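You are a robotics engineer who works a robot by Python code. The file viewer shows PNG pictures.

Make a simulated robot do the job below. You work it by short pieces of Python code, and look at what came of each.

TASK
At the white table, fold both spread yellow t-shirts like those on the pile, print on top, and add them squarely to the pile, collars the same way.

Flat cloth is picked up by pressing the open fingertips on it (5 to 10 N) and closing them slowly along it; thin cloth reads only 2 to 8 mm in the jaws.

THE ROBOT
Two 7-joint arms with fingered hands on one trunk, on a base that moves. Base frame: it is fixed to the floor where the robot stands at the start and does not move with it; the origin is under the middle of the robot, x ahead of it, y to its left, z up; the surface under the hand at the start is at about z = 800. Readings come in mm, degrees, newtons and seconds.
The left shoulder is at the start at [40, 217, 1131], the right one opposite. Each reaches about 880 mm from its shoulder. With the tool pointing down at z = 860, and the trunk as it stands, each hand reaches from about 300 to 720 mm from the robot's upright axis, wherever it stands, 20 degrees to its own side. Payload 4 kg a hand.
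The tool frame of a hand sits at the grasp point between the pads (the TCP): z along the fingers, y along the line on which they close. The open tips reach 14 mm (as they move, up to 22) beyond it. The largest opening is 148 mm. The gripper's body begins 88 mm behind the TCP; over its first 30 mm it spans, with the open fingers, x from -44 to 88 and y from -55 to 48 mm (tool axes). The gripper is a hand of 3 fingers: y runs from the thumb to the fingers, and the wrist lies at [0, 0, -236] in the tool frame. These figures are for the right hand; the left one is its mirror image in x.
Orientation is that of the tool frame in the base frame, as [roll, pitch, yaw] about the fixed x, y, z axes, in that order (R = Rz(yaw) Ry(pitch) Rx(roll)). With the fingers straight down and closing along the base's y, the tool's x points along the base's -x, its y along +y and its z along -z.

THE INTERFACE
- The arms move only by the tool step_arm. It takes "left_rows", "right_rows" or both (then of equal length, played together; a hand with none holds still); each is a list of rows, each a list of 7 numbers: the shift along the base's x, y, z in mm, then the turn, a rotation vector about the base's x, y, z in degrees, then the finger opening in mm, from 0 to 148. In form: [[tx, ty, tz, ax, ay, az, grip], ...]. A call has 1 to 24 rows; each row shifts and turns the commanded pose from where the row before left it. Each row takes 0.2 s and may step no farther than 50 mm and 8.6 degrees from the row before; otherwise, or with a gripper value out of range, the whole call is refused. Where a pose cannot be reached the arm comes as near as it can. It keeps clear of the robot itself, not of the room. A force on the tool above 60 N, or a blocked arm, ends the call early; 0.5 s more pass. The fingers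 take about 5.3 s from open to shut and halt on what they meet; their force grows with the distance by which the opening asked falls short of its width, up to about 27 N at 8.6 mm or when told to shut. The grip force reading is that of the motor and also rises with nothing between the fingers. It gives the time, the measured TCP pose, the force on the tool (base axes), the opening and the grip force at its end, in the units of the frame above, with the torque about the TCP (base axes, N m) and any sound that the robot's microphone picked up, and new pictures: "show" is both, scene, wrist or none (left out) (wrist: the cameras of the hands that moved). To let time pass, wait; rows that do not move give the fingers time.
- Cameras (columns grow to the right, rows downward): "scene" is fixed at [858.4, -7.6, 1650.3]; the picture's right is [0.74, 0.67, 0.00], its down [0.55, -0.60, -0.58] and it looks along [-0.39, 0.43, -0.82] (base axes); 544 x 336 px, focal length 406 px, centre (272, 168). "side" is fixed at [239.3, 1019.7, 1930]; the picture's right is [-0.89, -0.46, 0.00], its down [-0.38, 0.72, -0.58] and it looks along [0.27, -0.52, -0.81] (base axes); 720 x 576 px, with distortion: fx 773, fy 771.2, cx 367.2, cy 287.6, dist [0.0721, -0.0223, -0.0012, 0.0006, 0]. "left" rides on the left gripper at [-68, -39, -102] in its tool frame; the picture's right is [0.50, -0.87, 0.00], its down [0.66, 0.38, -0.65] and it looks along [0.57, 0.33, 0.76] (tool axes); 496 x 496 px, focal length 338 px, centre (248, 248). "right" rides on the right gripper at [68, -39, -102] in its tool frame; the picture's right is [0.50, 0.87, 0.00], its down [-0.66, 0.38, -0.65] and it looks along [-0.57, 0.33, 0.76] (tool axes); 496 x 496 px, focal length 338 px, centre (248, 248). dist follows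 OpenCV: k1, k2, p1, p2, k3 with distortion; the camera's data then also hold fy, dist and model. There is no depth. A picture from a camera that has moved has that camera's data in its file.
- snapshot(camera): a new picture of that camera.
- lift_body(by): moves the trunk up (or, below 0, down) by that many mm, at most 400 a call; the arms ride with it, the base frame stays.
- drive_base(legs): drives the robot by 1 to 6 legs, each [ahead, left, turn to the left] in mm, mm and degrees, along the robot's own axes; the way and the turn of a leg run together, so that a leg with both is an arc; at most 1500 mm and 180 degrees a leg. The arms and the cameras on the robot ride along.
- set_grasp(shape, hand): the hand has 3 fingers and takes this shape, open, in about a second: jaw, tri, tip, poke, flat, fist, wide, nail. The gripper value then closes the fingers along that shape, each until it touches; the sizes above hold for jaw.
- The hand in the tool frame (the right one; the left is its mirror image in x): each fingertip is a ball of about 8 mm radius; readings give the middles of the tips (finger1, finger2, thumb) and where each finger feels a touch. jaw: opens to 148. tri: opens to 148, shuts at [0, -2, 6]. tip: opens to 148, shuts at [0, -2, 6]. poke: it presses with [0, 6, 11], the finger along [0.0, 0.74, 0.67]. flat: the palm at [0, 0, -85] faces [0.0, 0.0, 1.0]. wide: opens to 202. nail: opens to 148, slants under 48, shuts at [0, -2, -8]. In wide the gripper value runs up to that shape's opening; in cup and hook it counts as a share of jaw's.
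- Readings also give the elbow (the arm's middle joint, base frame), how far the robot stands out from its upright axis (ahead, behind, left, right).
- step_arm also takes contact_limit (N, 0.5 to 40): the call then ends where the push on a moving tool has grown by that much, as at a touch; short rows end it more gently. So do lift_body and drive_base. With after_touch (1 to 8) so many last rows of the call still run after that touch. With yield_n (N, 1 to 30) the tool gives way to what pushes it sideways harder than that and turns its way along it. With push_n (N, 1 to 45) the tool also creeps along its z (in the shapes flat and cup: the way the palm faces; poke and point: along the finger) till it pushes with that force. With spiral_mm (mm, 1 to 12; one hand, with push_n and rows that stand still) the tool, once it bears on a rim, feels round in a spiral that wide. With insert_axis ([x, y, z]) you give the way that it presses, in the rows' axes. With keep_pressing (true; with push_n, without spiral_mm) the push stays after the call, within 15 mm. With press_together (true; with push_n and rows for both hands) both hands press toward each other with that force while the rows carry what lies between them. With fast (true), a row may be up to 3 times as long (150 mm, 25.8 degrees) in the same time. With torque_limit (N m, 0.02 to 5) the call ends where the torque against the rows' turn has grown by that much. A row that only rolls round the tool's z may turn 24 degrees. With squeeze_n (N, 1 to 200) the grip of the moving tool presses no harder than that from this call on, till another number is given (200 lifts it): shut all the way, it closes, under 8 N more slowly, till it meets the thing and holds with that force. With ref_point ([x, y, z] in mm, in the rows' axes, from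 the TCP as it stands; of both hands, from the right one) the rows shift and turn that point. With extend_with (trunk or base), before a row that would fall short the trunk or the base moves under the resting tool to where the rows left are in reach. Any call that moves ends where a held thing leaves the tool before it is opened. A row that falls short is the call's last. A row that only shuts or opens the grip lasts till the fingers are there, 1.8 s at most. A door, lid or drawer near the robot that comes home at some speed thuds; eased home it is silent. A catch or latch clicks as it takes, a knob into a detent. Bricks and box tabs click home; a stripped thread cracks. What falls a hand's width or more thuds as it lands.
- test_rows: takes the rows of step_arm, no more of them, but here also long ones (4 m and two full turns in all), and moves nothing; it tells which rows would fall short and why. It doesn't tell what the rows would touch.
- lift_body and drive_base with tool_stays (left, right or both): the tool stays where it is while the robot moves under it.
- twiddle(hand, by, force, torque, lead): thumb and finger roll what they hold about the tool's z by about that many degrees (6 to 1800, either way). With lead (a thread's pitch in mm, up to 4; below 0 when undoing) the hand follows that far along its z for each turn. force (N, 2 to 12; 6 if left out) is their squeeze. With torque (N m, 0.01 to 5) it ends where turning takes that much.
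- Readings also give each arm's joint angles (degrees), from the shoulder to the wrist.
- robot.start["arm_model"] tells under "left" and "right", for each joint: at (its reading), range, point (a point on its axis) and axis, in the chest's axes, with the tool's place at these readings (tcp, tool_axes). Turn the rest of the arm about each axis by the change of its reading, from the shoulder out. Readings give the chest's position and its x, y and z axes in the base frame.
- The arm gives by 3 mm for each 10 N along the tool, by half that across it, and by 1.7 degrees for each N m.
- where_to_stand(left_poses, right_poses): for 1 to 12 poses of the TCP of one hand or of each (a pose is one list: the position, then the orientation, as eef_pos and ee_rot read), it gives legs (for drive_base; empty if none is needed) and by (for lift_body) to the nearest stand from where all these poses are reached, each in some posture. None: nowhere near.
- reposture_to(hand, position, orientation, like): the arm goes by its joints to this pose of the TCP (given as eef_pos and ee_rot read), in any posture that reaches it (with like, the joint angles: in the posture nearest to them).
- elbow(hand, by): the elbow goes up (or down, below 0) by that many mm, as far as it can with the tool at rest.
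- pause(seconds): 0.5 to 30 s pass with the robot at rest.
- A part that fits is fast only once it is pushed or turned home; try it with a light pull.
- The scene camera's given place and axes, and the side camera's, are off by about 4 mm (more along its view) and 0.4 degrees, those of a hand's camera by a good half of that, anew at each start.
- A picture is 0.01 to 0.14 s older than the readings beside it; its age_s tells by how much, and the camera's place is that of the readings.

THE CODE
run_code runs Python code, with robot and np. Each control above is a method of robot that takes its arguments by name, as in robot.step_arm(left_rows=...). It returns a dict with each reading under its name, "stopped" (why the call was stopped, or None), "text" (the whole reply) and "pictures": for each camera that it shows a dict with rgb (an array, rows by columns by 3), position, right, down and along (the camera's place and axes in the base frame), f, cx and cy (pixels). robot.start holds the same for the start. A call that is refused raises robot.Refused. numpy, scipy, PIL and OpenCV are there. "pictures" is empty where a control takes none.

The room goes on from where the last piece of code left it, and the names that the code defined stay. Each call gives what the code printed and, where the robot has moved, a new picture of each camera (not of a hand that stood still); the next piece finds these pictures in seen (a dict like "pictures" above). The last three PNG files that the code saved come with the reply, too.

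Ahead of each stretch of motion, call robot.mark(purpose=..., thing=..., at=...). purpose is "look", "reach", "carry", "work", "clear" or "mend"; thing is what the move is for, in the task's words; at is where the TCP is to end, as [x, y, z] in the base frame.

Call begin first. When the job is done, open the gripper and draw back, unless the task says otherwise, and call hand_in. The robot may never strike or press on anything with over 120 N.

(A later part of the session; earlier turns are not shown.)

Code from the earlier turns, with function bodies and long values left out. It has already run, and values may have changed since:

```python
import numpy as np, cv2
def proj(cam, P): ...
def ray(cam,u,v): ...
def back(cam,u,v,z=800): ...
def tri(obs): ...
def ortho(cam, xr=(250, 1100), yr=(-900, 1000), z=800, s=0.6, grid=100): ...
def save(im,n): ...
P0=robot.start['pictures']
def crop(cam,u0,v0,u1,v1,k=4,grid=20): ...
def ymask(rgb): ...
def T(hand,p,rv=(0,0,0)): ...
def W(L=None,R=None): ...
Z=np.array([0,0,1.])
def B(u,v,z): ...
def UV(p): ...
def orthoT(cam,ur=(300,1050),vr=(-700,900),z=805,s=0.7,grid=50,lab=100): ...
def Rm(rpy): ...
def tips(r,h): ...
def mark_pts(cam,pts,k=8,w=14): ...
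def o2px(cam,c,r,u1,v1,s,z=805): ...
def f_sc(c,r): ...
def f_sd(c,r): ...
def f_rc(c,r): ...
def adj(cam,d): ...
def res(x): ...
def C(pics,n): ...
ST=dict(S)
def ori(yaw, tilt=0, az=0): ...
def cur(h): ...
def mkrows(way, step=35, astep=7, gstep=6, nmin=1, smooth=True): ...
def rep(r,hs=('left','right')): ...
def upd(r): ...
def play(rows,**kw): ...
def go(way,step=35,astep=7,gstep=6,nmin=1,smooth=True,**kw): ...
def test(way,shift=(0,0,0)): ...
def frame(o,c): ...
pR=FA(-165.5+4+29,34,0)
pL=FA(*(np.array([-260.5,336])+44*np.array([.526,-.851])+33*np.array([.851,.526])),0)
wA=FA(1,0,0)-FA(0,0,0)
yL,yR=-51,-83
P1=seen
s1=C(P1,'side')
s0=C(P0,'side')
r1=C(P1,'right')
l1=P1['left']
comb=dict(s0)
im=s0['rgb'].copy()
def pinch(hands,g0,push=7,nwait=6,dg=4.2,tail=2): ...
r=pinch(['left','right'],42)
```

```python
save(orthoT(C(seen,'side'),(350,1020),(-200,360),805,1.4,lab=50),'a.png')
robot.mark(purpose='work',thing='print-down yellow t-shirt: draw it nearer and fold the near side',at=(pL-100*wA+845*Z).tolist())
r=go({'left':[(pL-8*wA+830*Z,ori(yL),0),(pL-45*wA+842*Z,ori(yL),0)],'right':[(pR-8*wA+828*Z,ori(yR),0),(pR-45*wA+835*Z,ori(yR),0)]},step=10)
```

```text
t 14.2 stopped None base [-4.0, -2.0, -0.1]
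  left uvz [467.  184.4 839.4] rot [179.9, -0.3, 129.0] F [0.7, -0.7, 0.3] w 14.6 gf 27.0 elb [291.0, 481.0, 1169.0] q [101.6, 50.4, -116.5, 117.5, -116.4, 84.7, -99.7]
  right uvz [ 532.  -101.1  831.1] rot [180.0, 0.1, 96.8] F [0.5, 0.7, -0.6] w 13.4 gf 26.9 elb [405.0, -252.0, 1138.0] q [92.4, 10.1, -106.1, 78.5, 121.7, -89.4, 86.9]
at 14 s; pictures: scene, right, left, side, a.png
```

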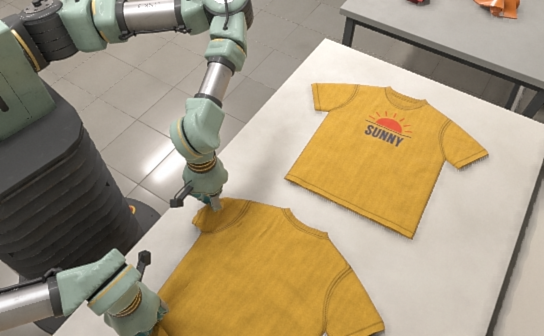

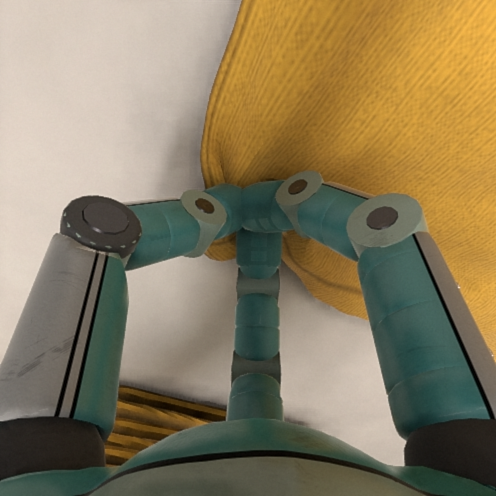

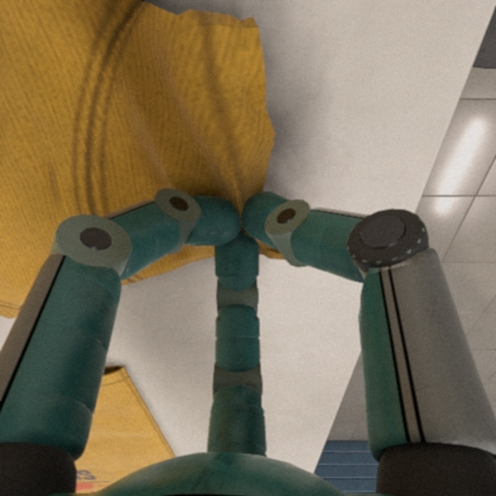

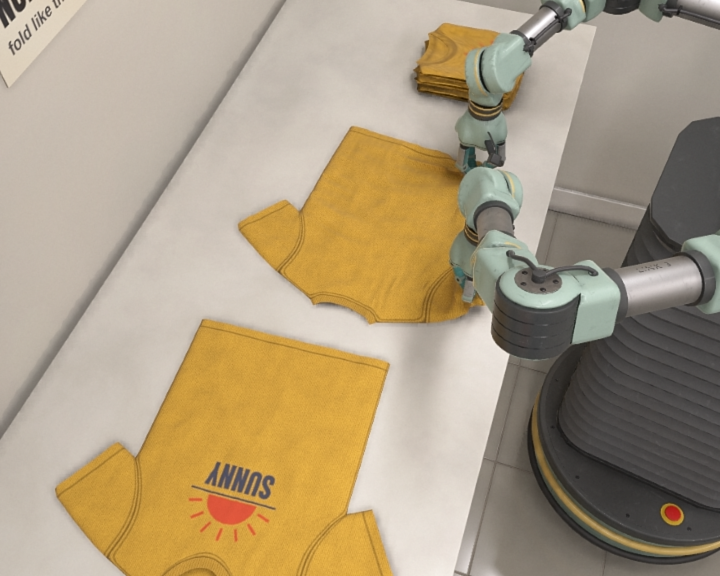

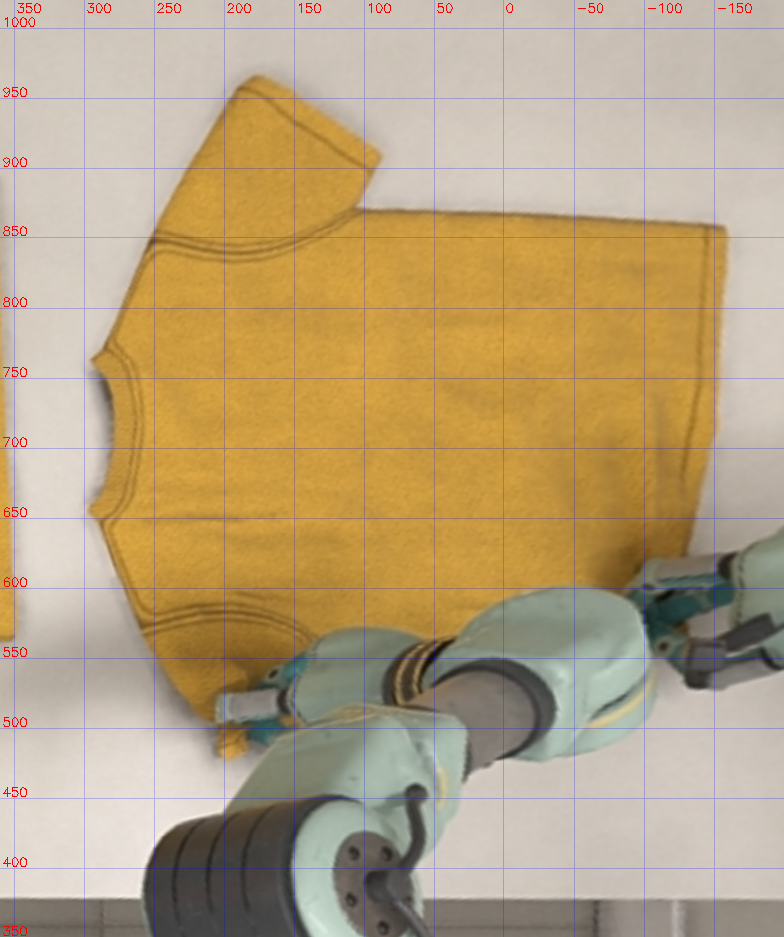

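```python
r=go({'left':[(pL-112*wA+845*Z,ori(yL),0)],'right':[(pR-112*wA+833*Z,ori(yR),0)]},step=14,show='both')
pp=r['pictures']
save(orthoT(C(pp,'side') if 'side' in pp else C(robot.snapshot(camera='side')['pictures'],'side'),(350,920),(-200,360),805,1.6,lab=50),'a.png')
save(orthoT(C(pp,'scene'),(350,920),(-200,360),805,1.6,lab=50),'b.png')
```

```text
t 16.3 stopped None base [-4.0, -2.0, -0.1]
  left uvz [398.9 186.6 844.6] rot [179.9, 0.0, 129.0] F [0.6, -0.7, -0.3] w 14.6 gf 26.4 elb [272.0, 498.0, 1167.0] q [102.1, 54.5, -116.6, 132.6, -121.8, 86.9, -88.9]
  right uvz [465.7 -98.  833.1] rot [-179.7, -0.3, 97.3] F [-0.7, 0.9, -0.8] w 13.4 gf 26.9 elb [400.0, -282.0, 1154.0] q [95.1, 14.7, -108.4, 96.8, 118.0, -85.8, 98.4]
at 16 s; pictures: scene, right, left, side, a.png, b.png
```

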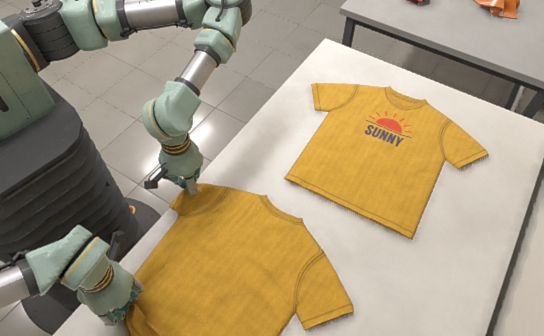

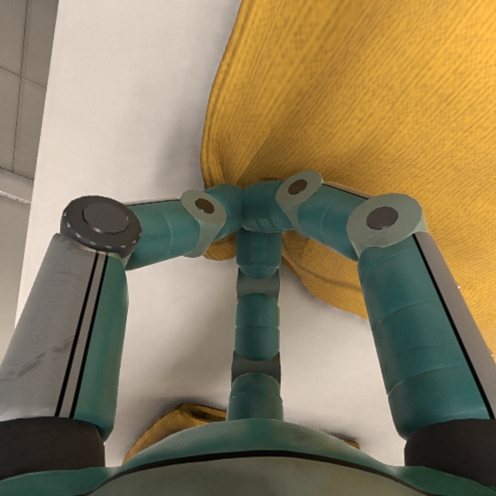

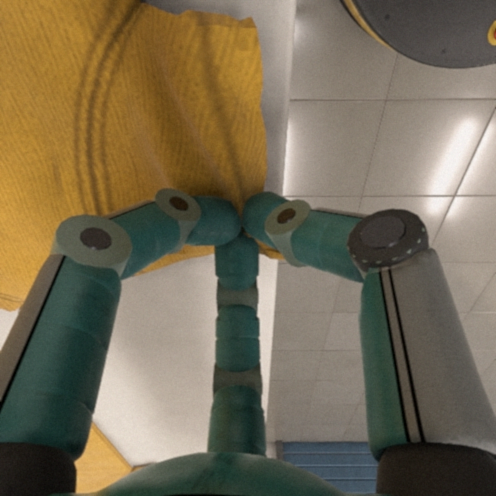

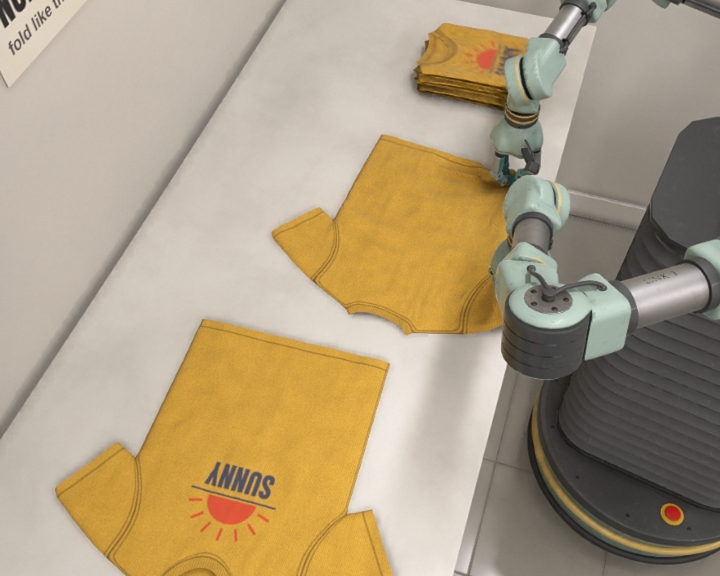

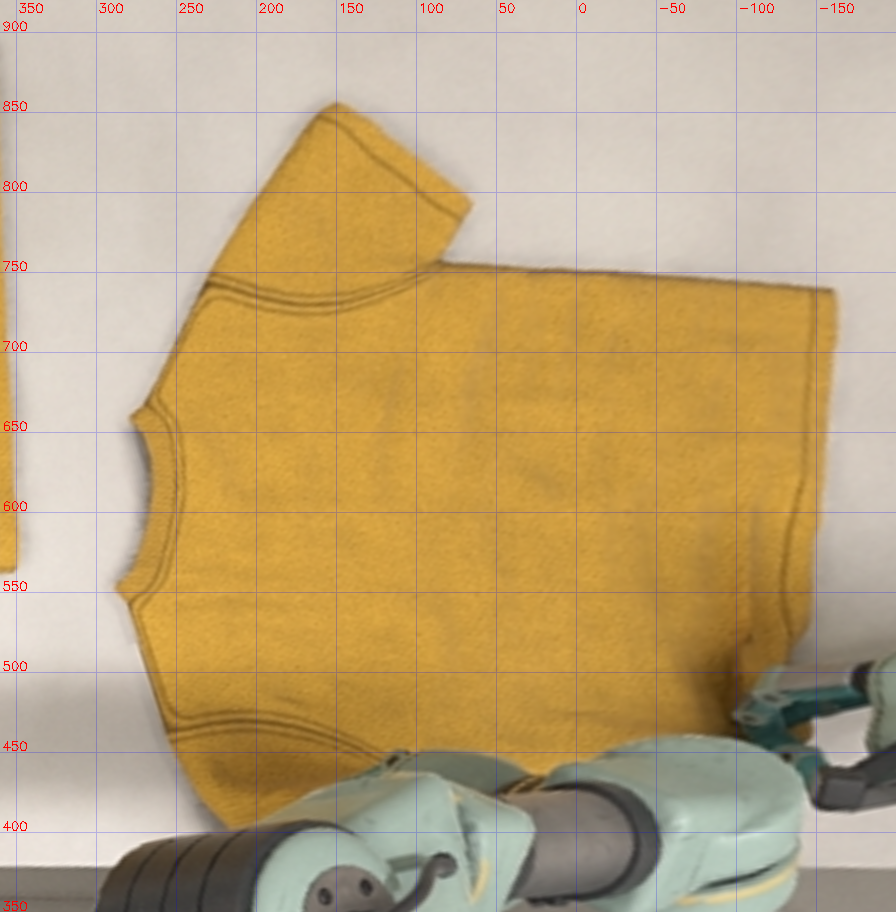

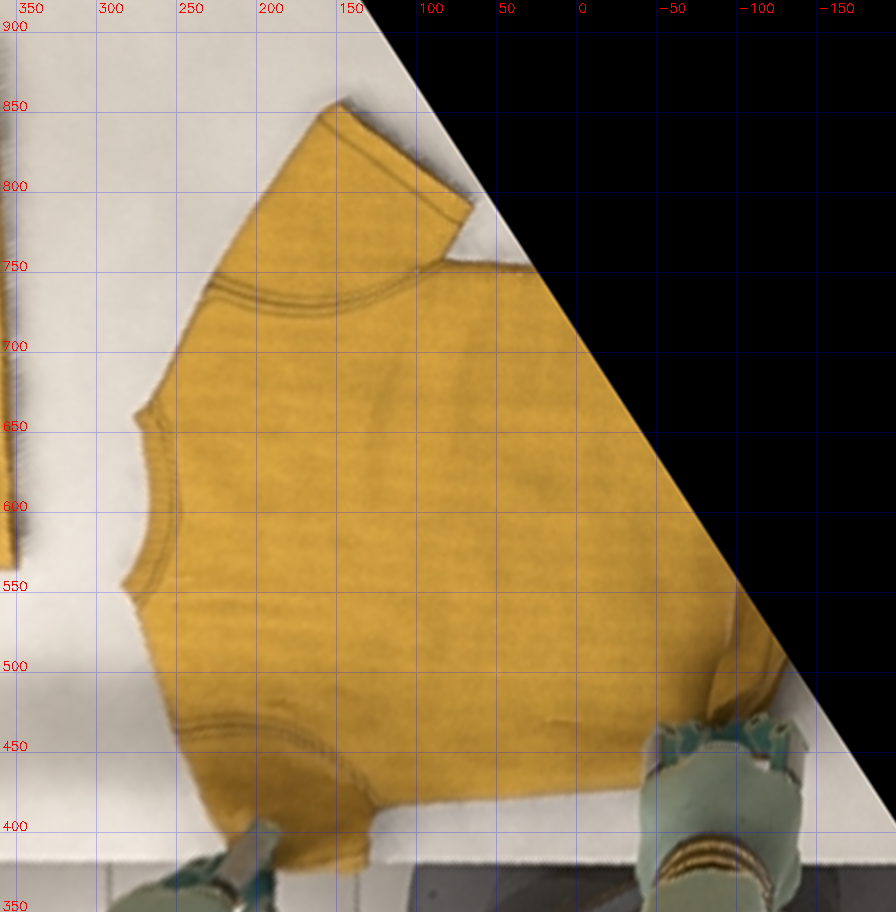

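```python
save(np.hstack([crop(seen['right'],170,130,350,310,3.5,0),crop(seen['left'],160,130,340,310,3.5,0)]),'a.png')
save(np.hstack([crop(seen['side'],450,130,550,230,6,0),crop(seen['scene'],90,236,190,336,6,0)]),'b.png')
```

```text
at 16 s; pictures: a.png, b.png
```

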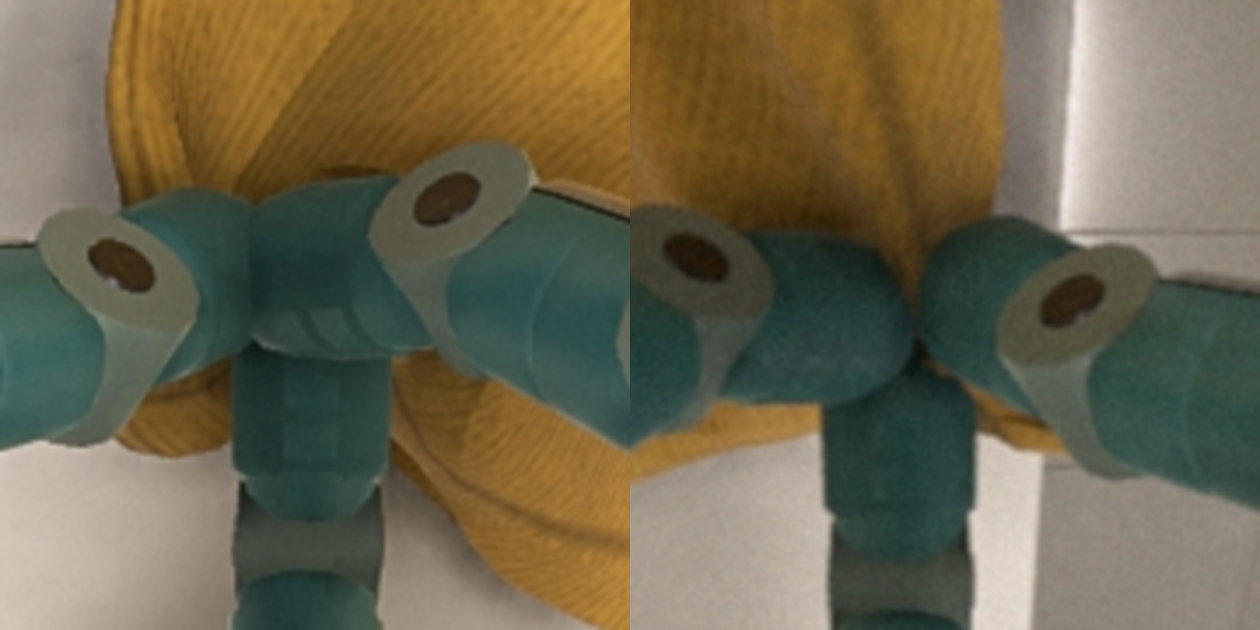

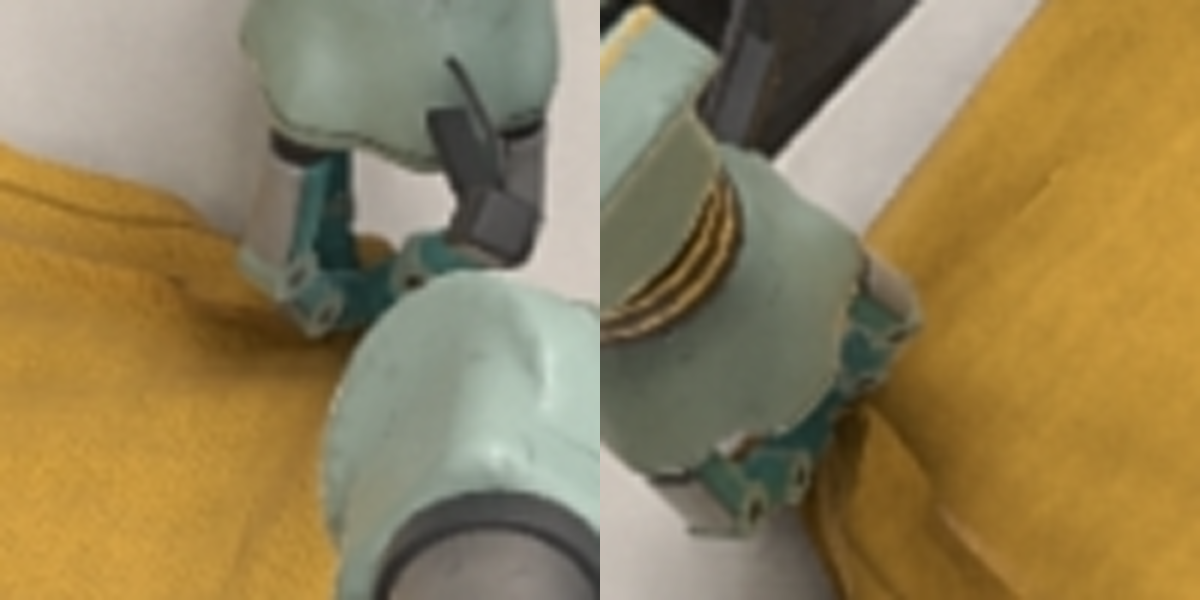

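```python
FA,azA=frame((574,-151),(605.5,283.5)); wA=FA(1,0,0)-FA(0,0,0); aA=FA(0,1,0)-FA(0,0,0)
def inF(F,p): 
    o=F(0,0,0); d=np.array(p)-o; return np.array([d@(F(1,0,0)-o),d@(F(0,1,0)-o),d[2]])
print(azA,inF(FA,ST['left_eef_pos']),inF(FA,ST['right_eef_pos']))
def tcp_from_tip(p,R_,d=10): return np.array(p)-d*R_.apply([0,0,1])
def wp(F,w,a,z,yaw,tilt,az,g=0):
    R_=ori(yaw,tilt,az); return (tcp_from_tip(F(w,a,z),R_),R_,g)
aL,aR=324,45
L1=[wp(FA,-175,aL,868,yL,5,azA),wp(FA,-130,aL,897,yL,12,azA),wp(FA,-70,aL,905,yL,22,azA)]
R1=[wp(FA,-106,aR,830,yR,5,azA),wp(FA,-97,aR,836,yR,12,azA),wp(FA,-83,aR,838,yR,22,azA)]
test({'left':L1,'right':R1})
robot.mark(purpose='work',thing='print-down yellow t-shirt: fold the near side in',at=FA(20,aL,835).tolist())
r=go({'left':L1,'right':R1},step=16,astep=3)
r=upd(robot.drive_base(legs=[[122,0,0]],tool_stays='both')); rep(r); print(r['text'][:300])
```

```text
5.0534751447045805 [-199.08521824  324.08202206  844.6       ] [-111.82813029   45.01116976  833.1       ]
every row is in reach
t 19.0 stopped None base [-4.0, -2.0, -0.1]
  left uvz [530.4 176.4 914.5] rot [-161.4, -11.8, 127.0] F [-0.2, -0.1, 0.4] w 14.5 gf 26.5 elb [345.0, 407.0, 1204.0] q [106.1, 35.4, -118.9, 78.3, -93.8, 110.1, -141.5]
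  right uvz [ 498.3 -100.5  848. ] rot [-158.6, -0.7, 97.1] F [-0.3, 1.4, 0.0] w 13.3 gf 26.9 elb [406.0, -215.0, 1135.0] q [92.0, 4.3, -108.0, 60.4, 151.8, -109.2, 80.3]
t 22.4 stopped None base [119.4, -3.7, 0.2]
  left uvz [529.7 176.3 914.3] rot [-161.4, -11.7, 126.9] F [0.5, -0.6, 0.2] w 14.5 gf 27.4 elb [407.0, 477.0, 1206.0] q [109.9, 49.7, -117.1, 111.3, -94.8, 102.6, -119.0]
  right uvz [ 497.  -100.9  847.4] rot [-158.0, -0.6, 96.9] F [0.1, 1.1, 0.2] w 13.3 gf 26.6 elb [522.0, -270.0, 1155.0] q [95.2, 12.8, -109.1, 96.0, 142.8, -93.1, 96.7]
time_s: 22.4
left_eef_pos: [494.7, 258.7, 914.3]
left_ee_rot: [-161.4, -11.7, 126.9]
left_contact_force: [0.5, -0.6, 0.2]
left_wrist_torque: [0.11, 0.03, -0.02]
left_width: 14.5
left_grasp_force: 27.4
left_shape: jaw
left_fingertips: [[-6.6, 5.2, 2.2], [4.8, 4.0, 0.6], [0.1, -10.4, 3.3]]
left_joint
at 22 s; pictures: scene, right, left, side
```

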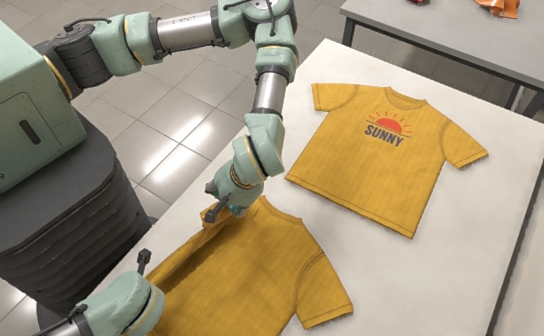

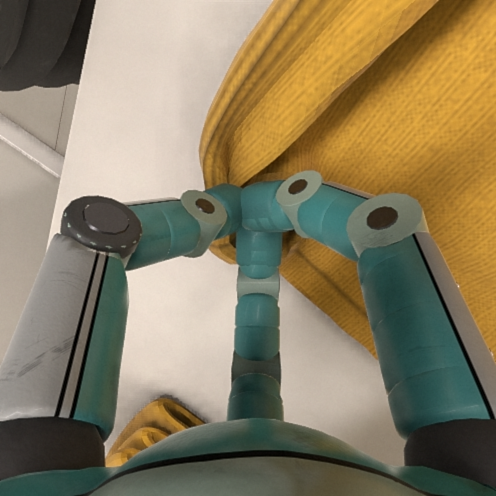

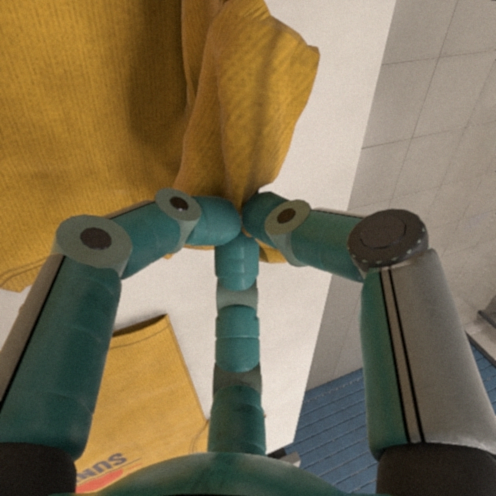

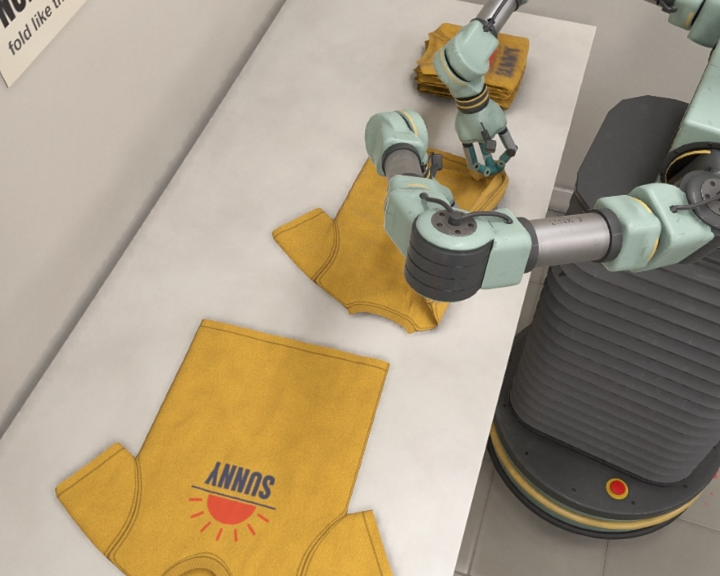

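```python
def look(pics,ur=(380,880),vr=(-220,340),z=806,s=1.7,names=('side','scene'),fn='a.png',grid=50):
    ims=[orthoT(C(pics,n),ur,vr,z,s,grid=grid,lab=50) for n in names]
    save(np.hstack(ims),fn)
look(seen,s=1.5)
save(np.hstack([crop(seen['side'],400,120,540,260,5,0),crop(seen['scene'],130,170,290,310,5,0)]),'b.png')
look(seen,(380,680),(-220,340),names=('right','left'),fn='c.png',s=1.5)
```

```text
at 22 s; pictures: a.png, b.png, c.png
```

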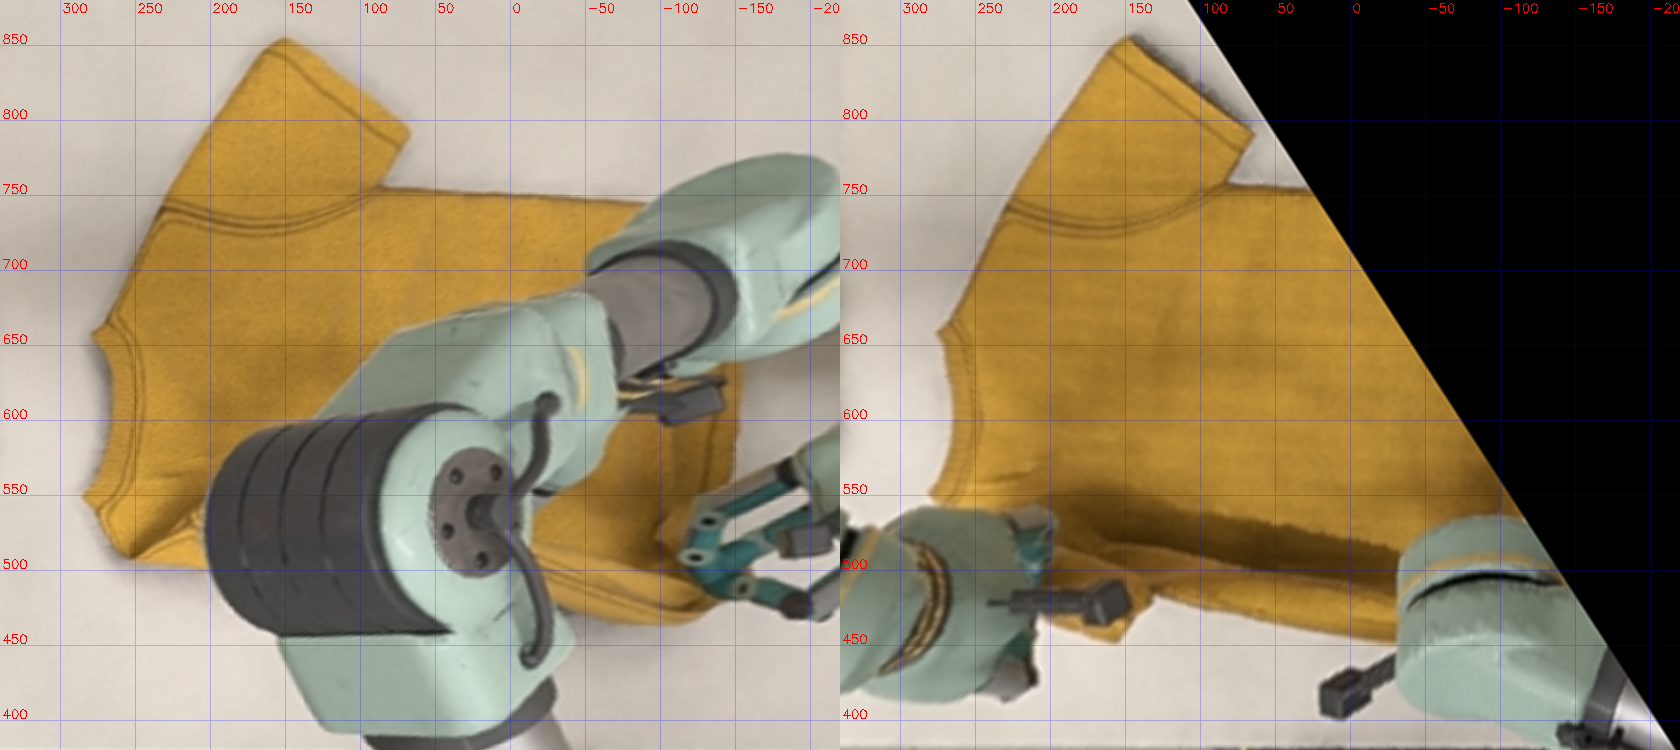

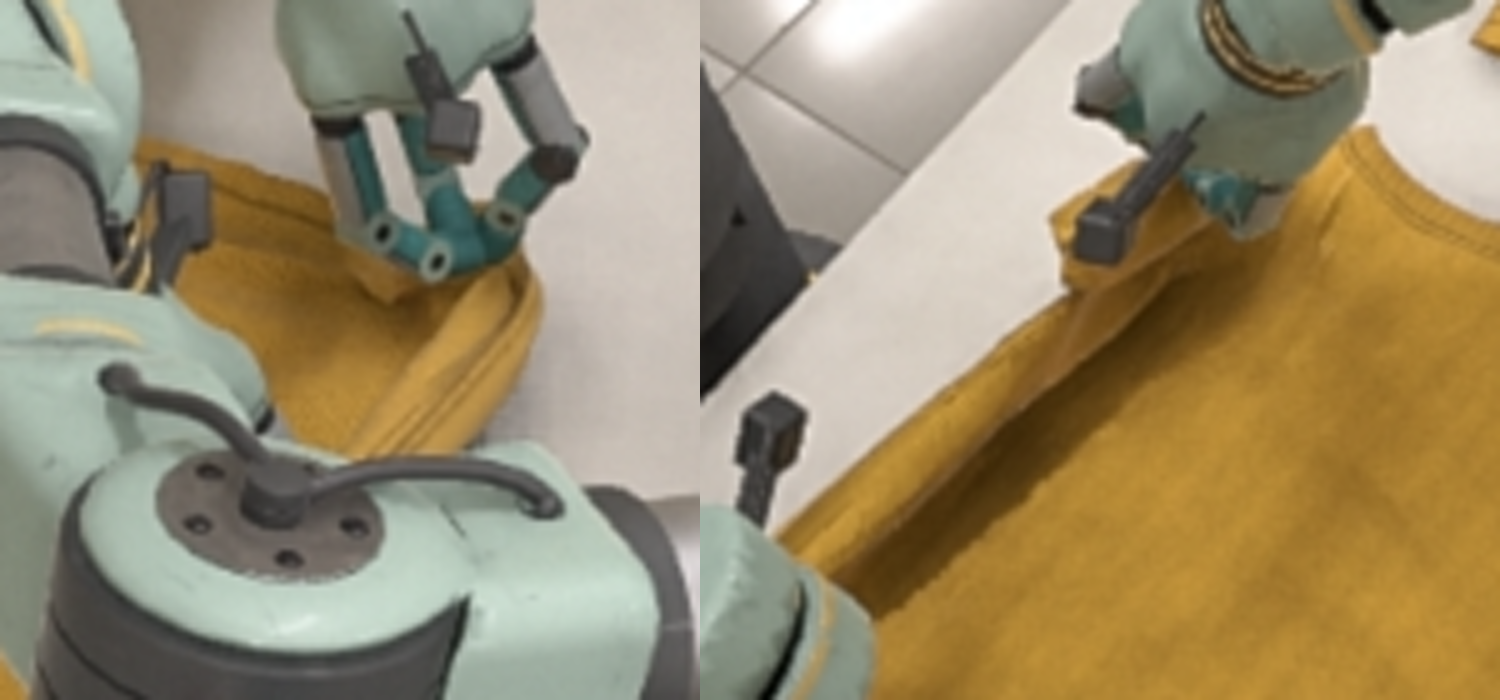

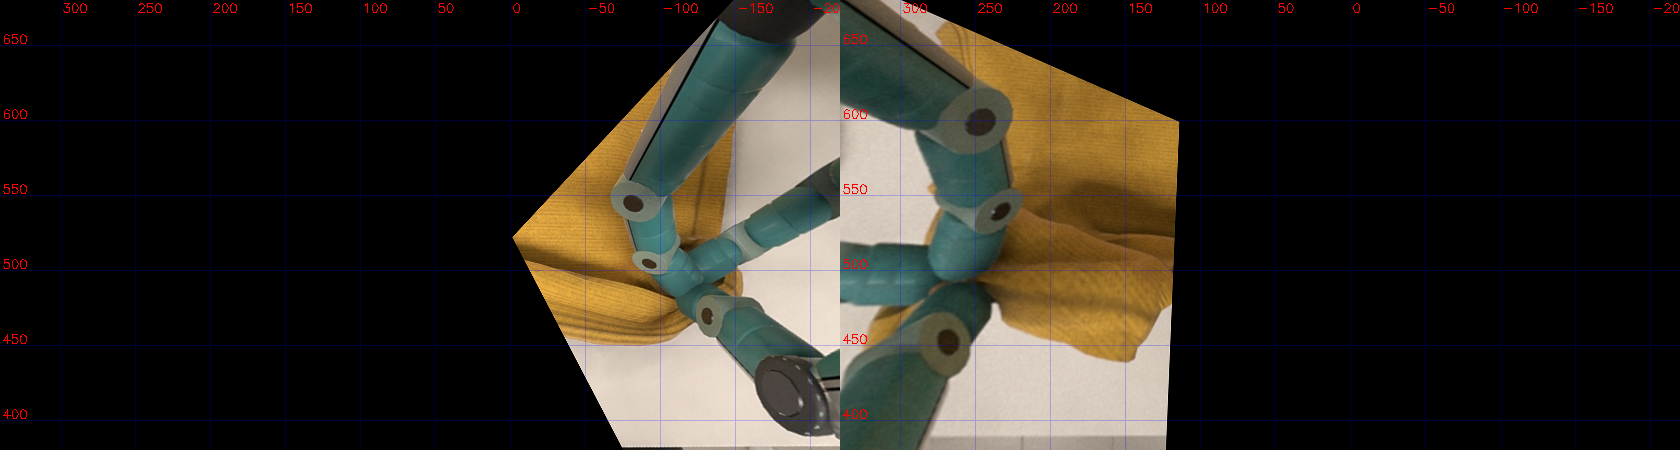

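```python
L2=[wp(FA,-25,aL,885,yL,34,azA),wp(FA,8,aL,855,yL,42,azA),wp(FA,19,aL,838,yL,45,azA)]
R2=[wp(FA,-70,aR,836,yR,36,azA),wp(FA,-60,aR,831,yR,47,azA),wp(FA,-55,aR,827,yR,52,azA)]
test({'left':L2,'right':R2})
r=go({'left':L2,'right':R2},step=14,astep=3)
def snaps(*names):
    return {n:robot.snapshot(camera=n)['pictures'][n] for n in (names or ('side','scene','left','right'))}
pp=snaps(); look(pp,s=1.5)
save(np.hstack([crop(pp['side'],380,120,520,260,5,0),crop(pp['scene'],130,170,290,310,5,0)]),'b.png')
```

```text
right hand would fall short: row 2, 3 (row 2: joint 5 at its end (1 is at the shoulder); short by 7.0 mm and 7.0 degrees; another posture of the arm reaches the last pose; with extend_with the robot looks for a place from which the rows are in reach)
t 24.5 stopped None base [119.4, -3.7, 0.2]
  left uvz [600.4 172.  874.6] rot [-146.3, -20.6, 122.7] F [0.2, -1.3, 1.3] w 14.5 gf 26.7 elb [478.0, 394.0, 1172.0] q [100.3, 33.0, -125.3, 73.3, -88.9, 118.6, -151.5]
  right uvz [ 519.1 -102.4  841.7] rot [-140.1, -1.3, 96.5] F [-0.5, 2.5, 1.4] w 13.3 gf 27.0 elb [520.0, -236.0, 1066.0] q [79.9, 7.6, -92.9, 69.1, 163.3, -131.0, 104.9]
at 25 s; pictures: scene, right, left, side, a.png, b.png
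```

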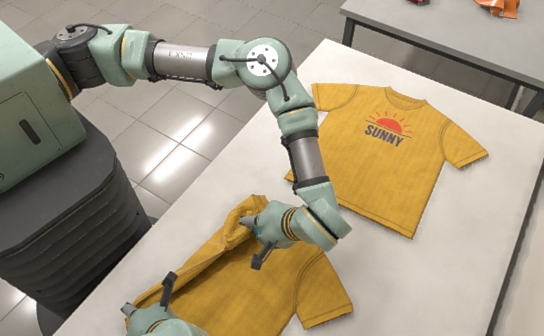

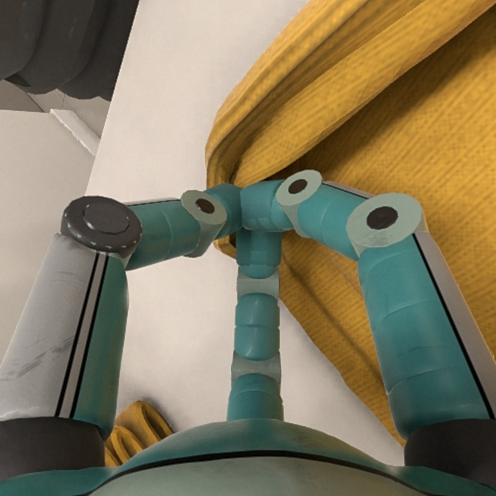

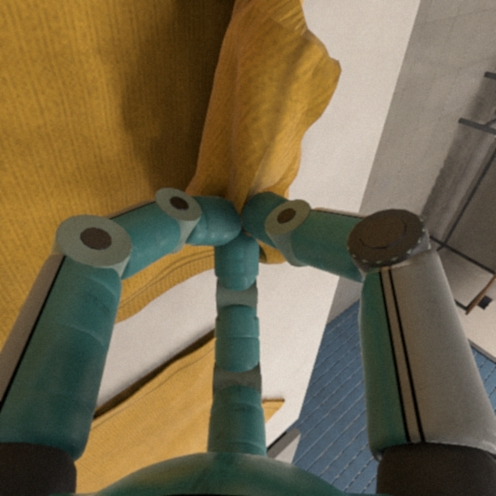

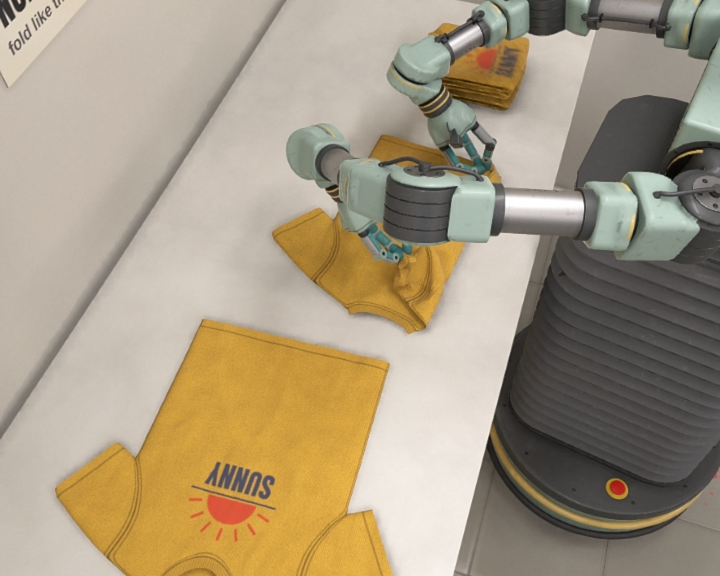

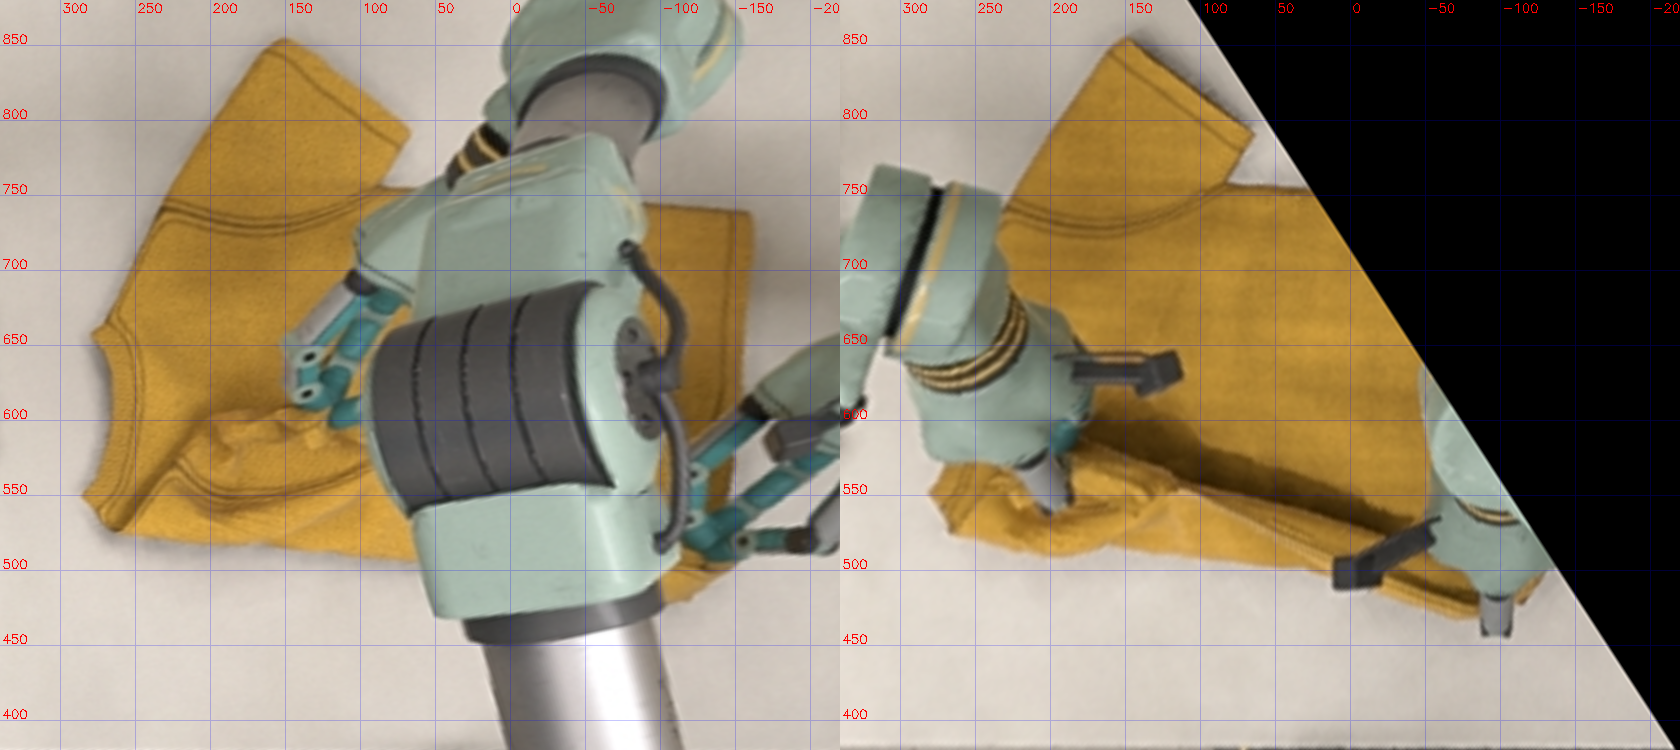

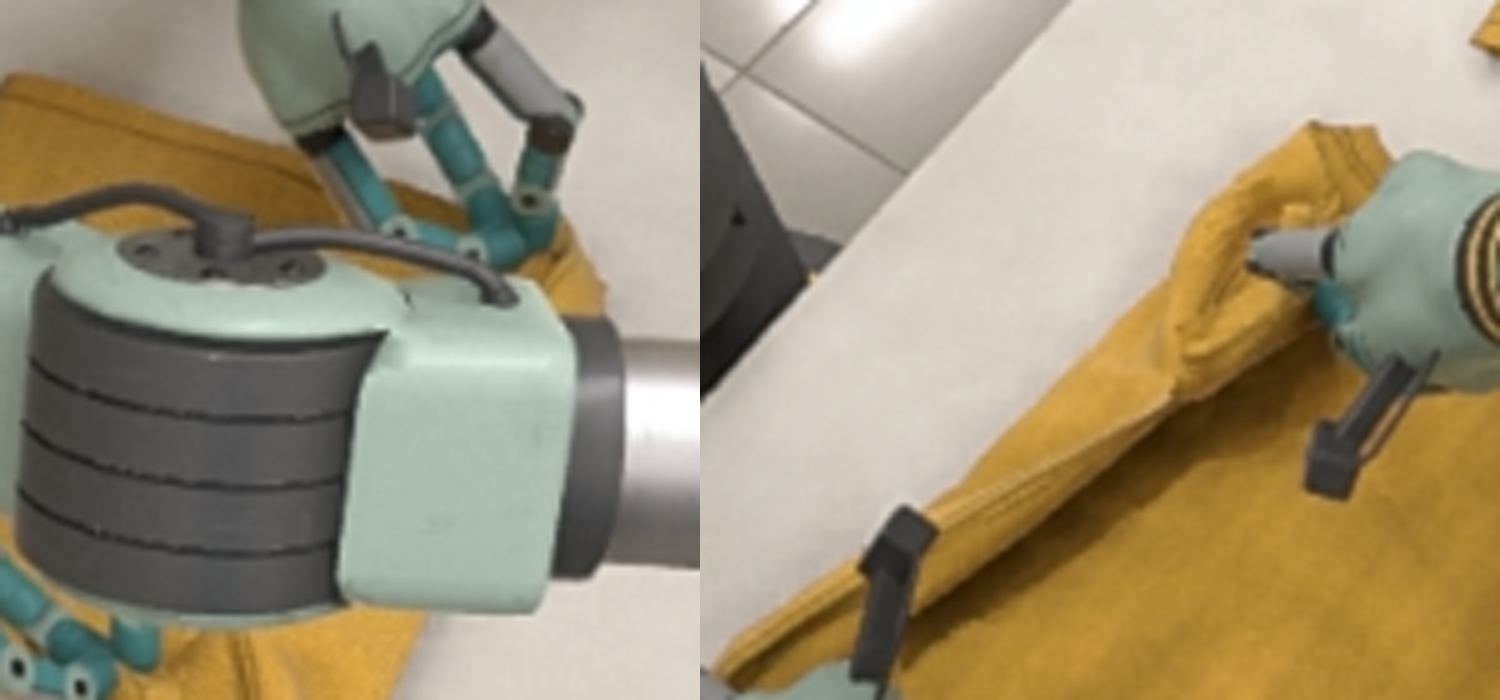

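```python
def test(way,shift=(0,0,0),quiet=False):
    rows={}
    for h,w in way.items():
        w=[cur(h)]+[(np.array(p,float)-np.array(shift),r,g) for p,r,g in w]
        rows[h+'_rows']=[[*map(float,w[i+1][0]-w[i][0]),*map(float,(w[i+1][1]*w[i][1].inv()).as_rotvec(degrees=True)),float(w[i+1][2])] for i in range(len(w)-1)]
    t=robot.test_rows(**rows)['text']; t='\n'.join(l for l in t.split('\n') if 'fingertips' not in l)
    if not quiet: print(t)
    return 'fall short' not in t
L3=[wp(FA,10,aL,848,yL,42,azA),wp(FA,17,aL,832,yL,43,azA)]
R3=[wp(FA,-58,aR,829,yR,38,azA),wp(FA,-53,aR,823,yR,37,azA)]
L4=[wp(FA,20,aL,833,yL,43,azA,18),wp(FA,45,aL,838,yL,38,azA,26),wp(FA,90,aL,860,yL,22,azA,30)]
R4=[wp(FA,-50,aR,824,yR,37,azA,18),wp(FA,-25,aR,828,yR,32,azA,26),wp(FA,30,aR,855,yR,18,azA,30)]
assert test({'left':L3+L4,'right':R3+R4})
r=go({'left':L3,'right':R3},step=10,astep=3)
robot.mark(purpose='clear',thing='print-down yellow t-shirt: let go of the near flap',at=L4[-1][0].tolist())
r=go({'left':L4,'right':R4},step=14,astep=4,gstep=4.5)
pp=snaps(); look(pp,s=1.5)
save(np.hstack([crop(pp['side'],380,120,520,260,5,0),crop(pp['scene'],130,170,290,310,5,0)]),'b.png')
```

```text
every row is in reach
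t 26.2 stopped None base [119.4, -3.7, 0.2]
  left uvz [621.6 170.1 839.8] rot [-142.3, -22.5, 121.3] F [0.6, -1.7, 1.4] w 14.5 gf 27.2 elb [499.0, 357.0, 1132.0] q [93.3, 26.5, -126.8, 57.1, -91.5, 126.3, -164.6]
  right uvz [ 530.  -102.8  830.7] rot [-142.7, -1.2, 96.5] F [0.0, 1.6, 1.7] w 13.3 gf 26.8 elb [519.1, -233.0, 1060.0] q [79.0, 7.2, -91.8, 68.1, 159.1, -130.0, 103.4]
t 29.4 stopped None base [119.4, -3.7, 0.2]
  left uvz [690.8 164.9 869.4] rot [-161.1, -12.2, 126.8] F [0.0, -0.5, 0.0] w 29.6 gf 0.0 elb [488.0, 376.0, 1168.0] q [99.1, 30.1, -119.8, 62.2, -94.9, 110.8, -151.8]
  right uvz [ 610.7 -108.6  864.3] rot [-162.2, -0.5, 96.8] F [-1.3, 0.8, 0.0] w 30.3 gf 0.1 elb [524.0, -232.0, 1094.0] q [83.8, 7.0, -86.2, 68.0, 141.6, -124.9, 99.0]
at 29 s; pictures: scene, right, left, side, a.png, b.png
```

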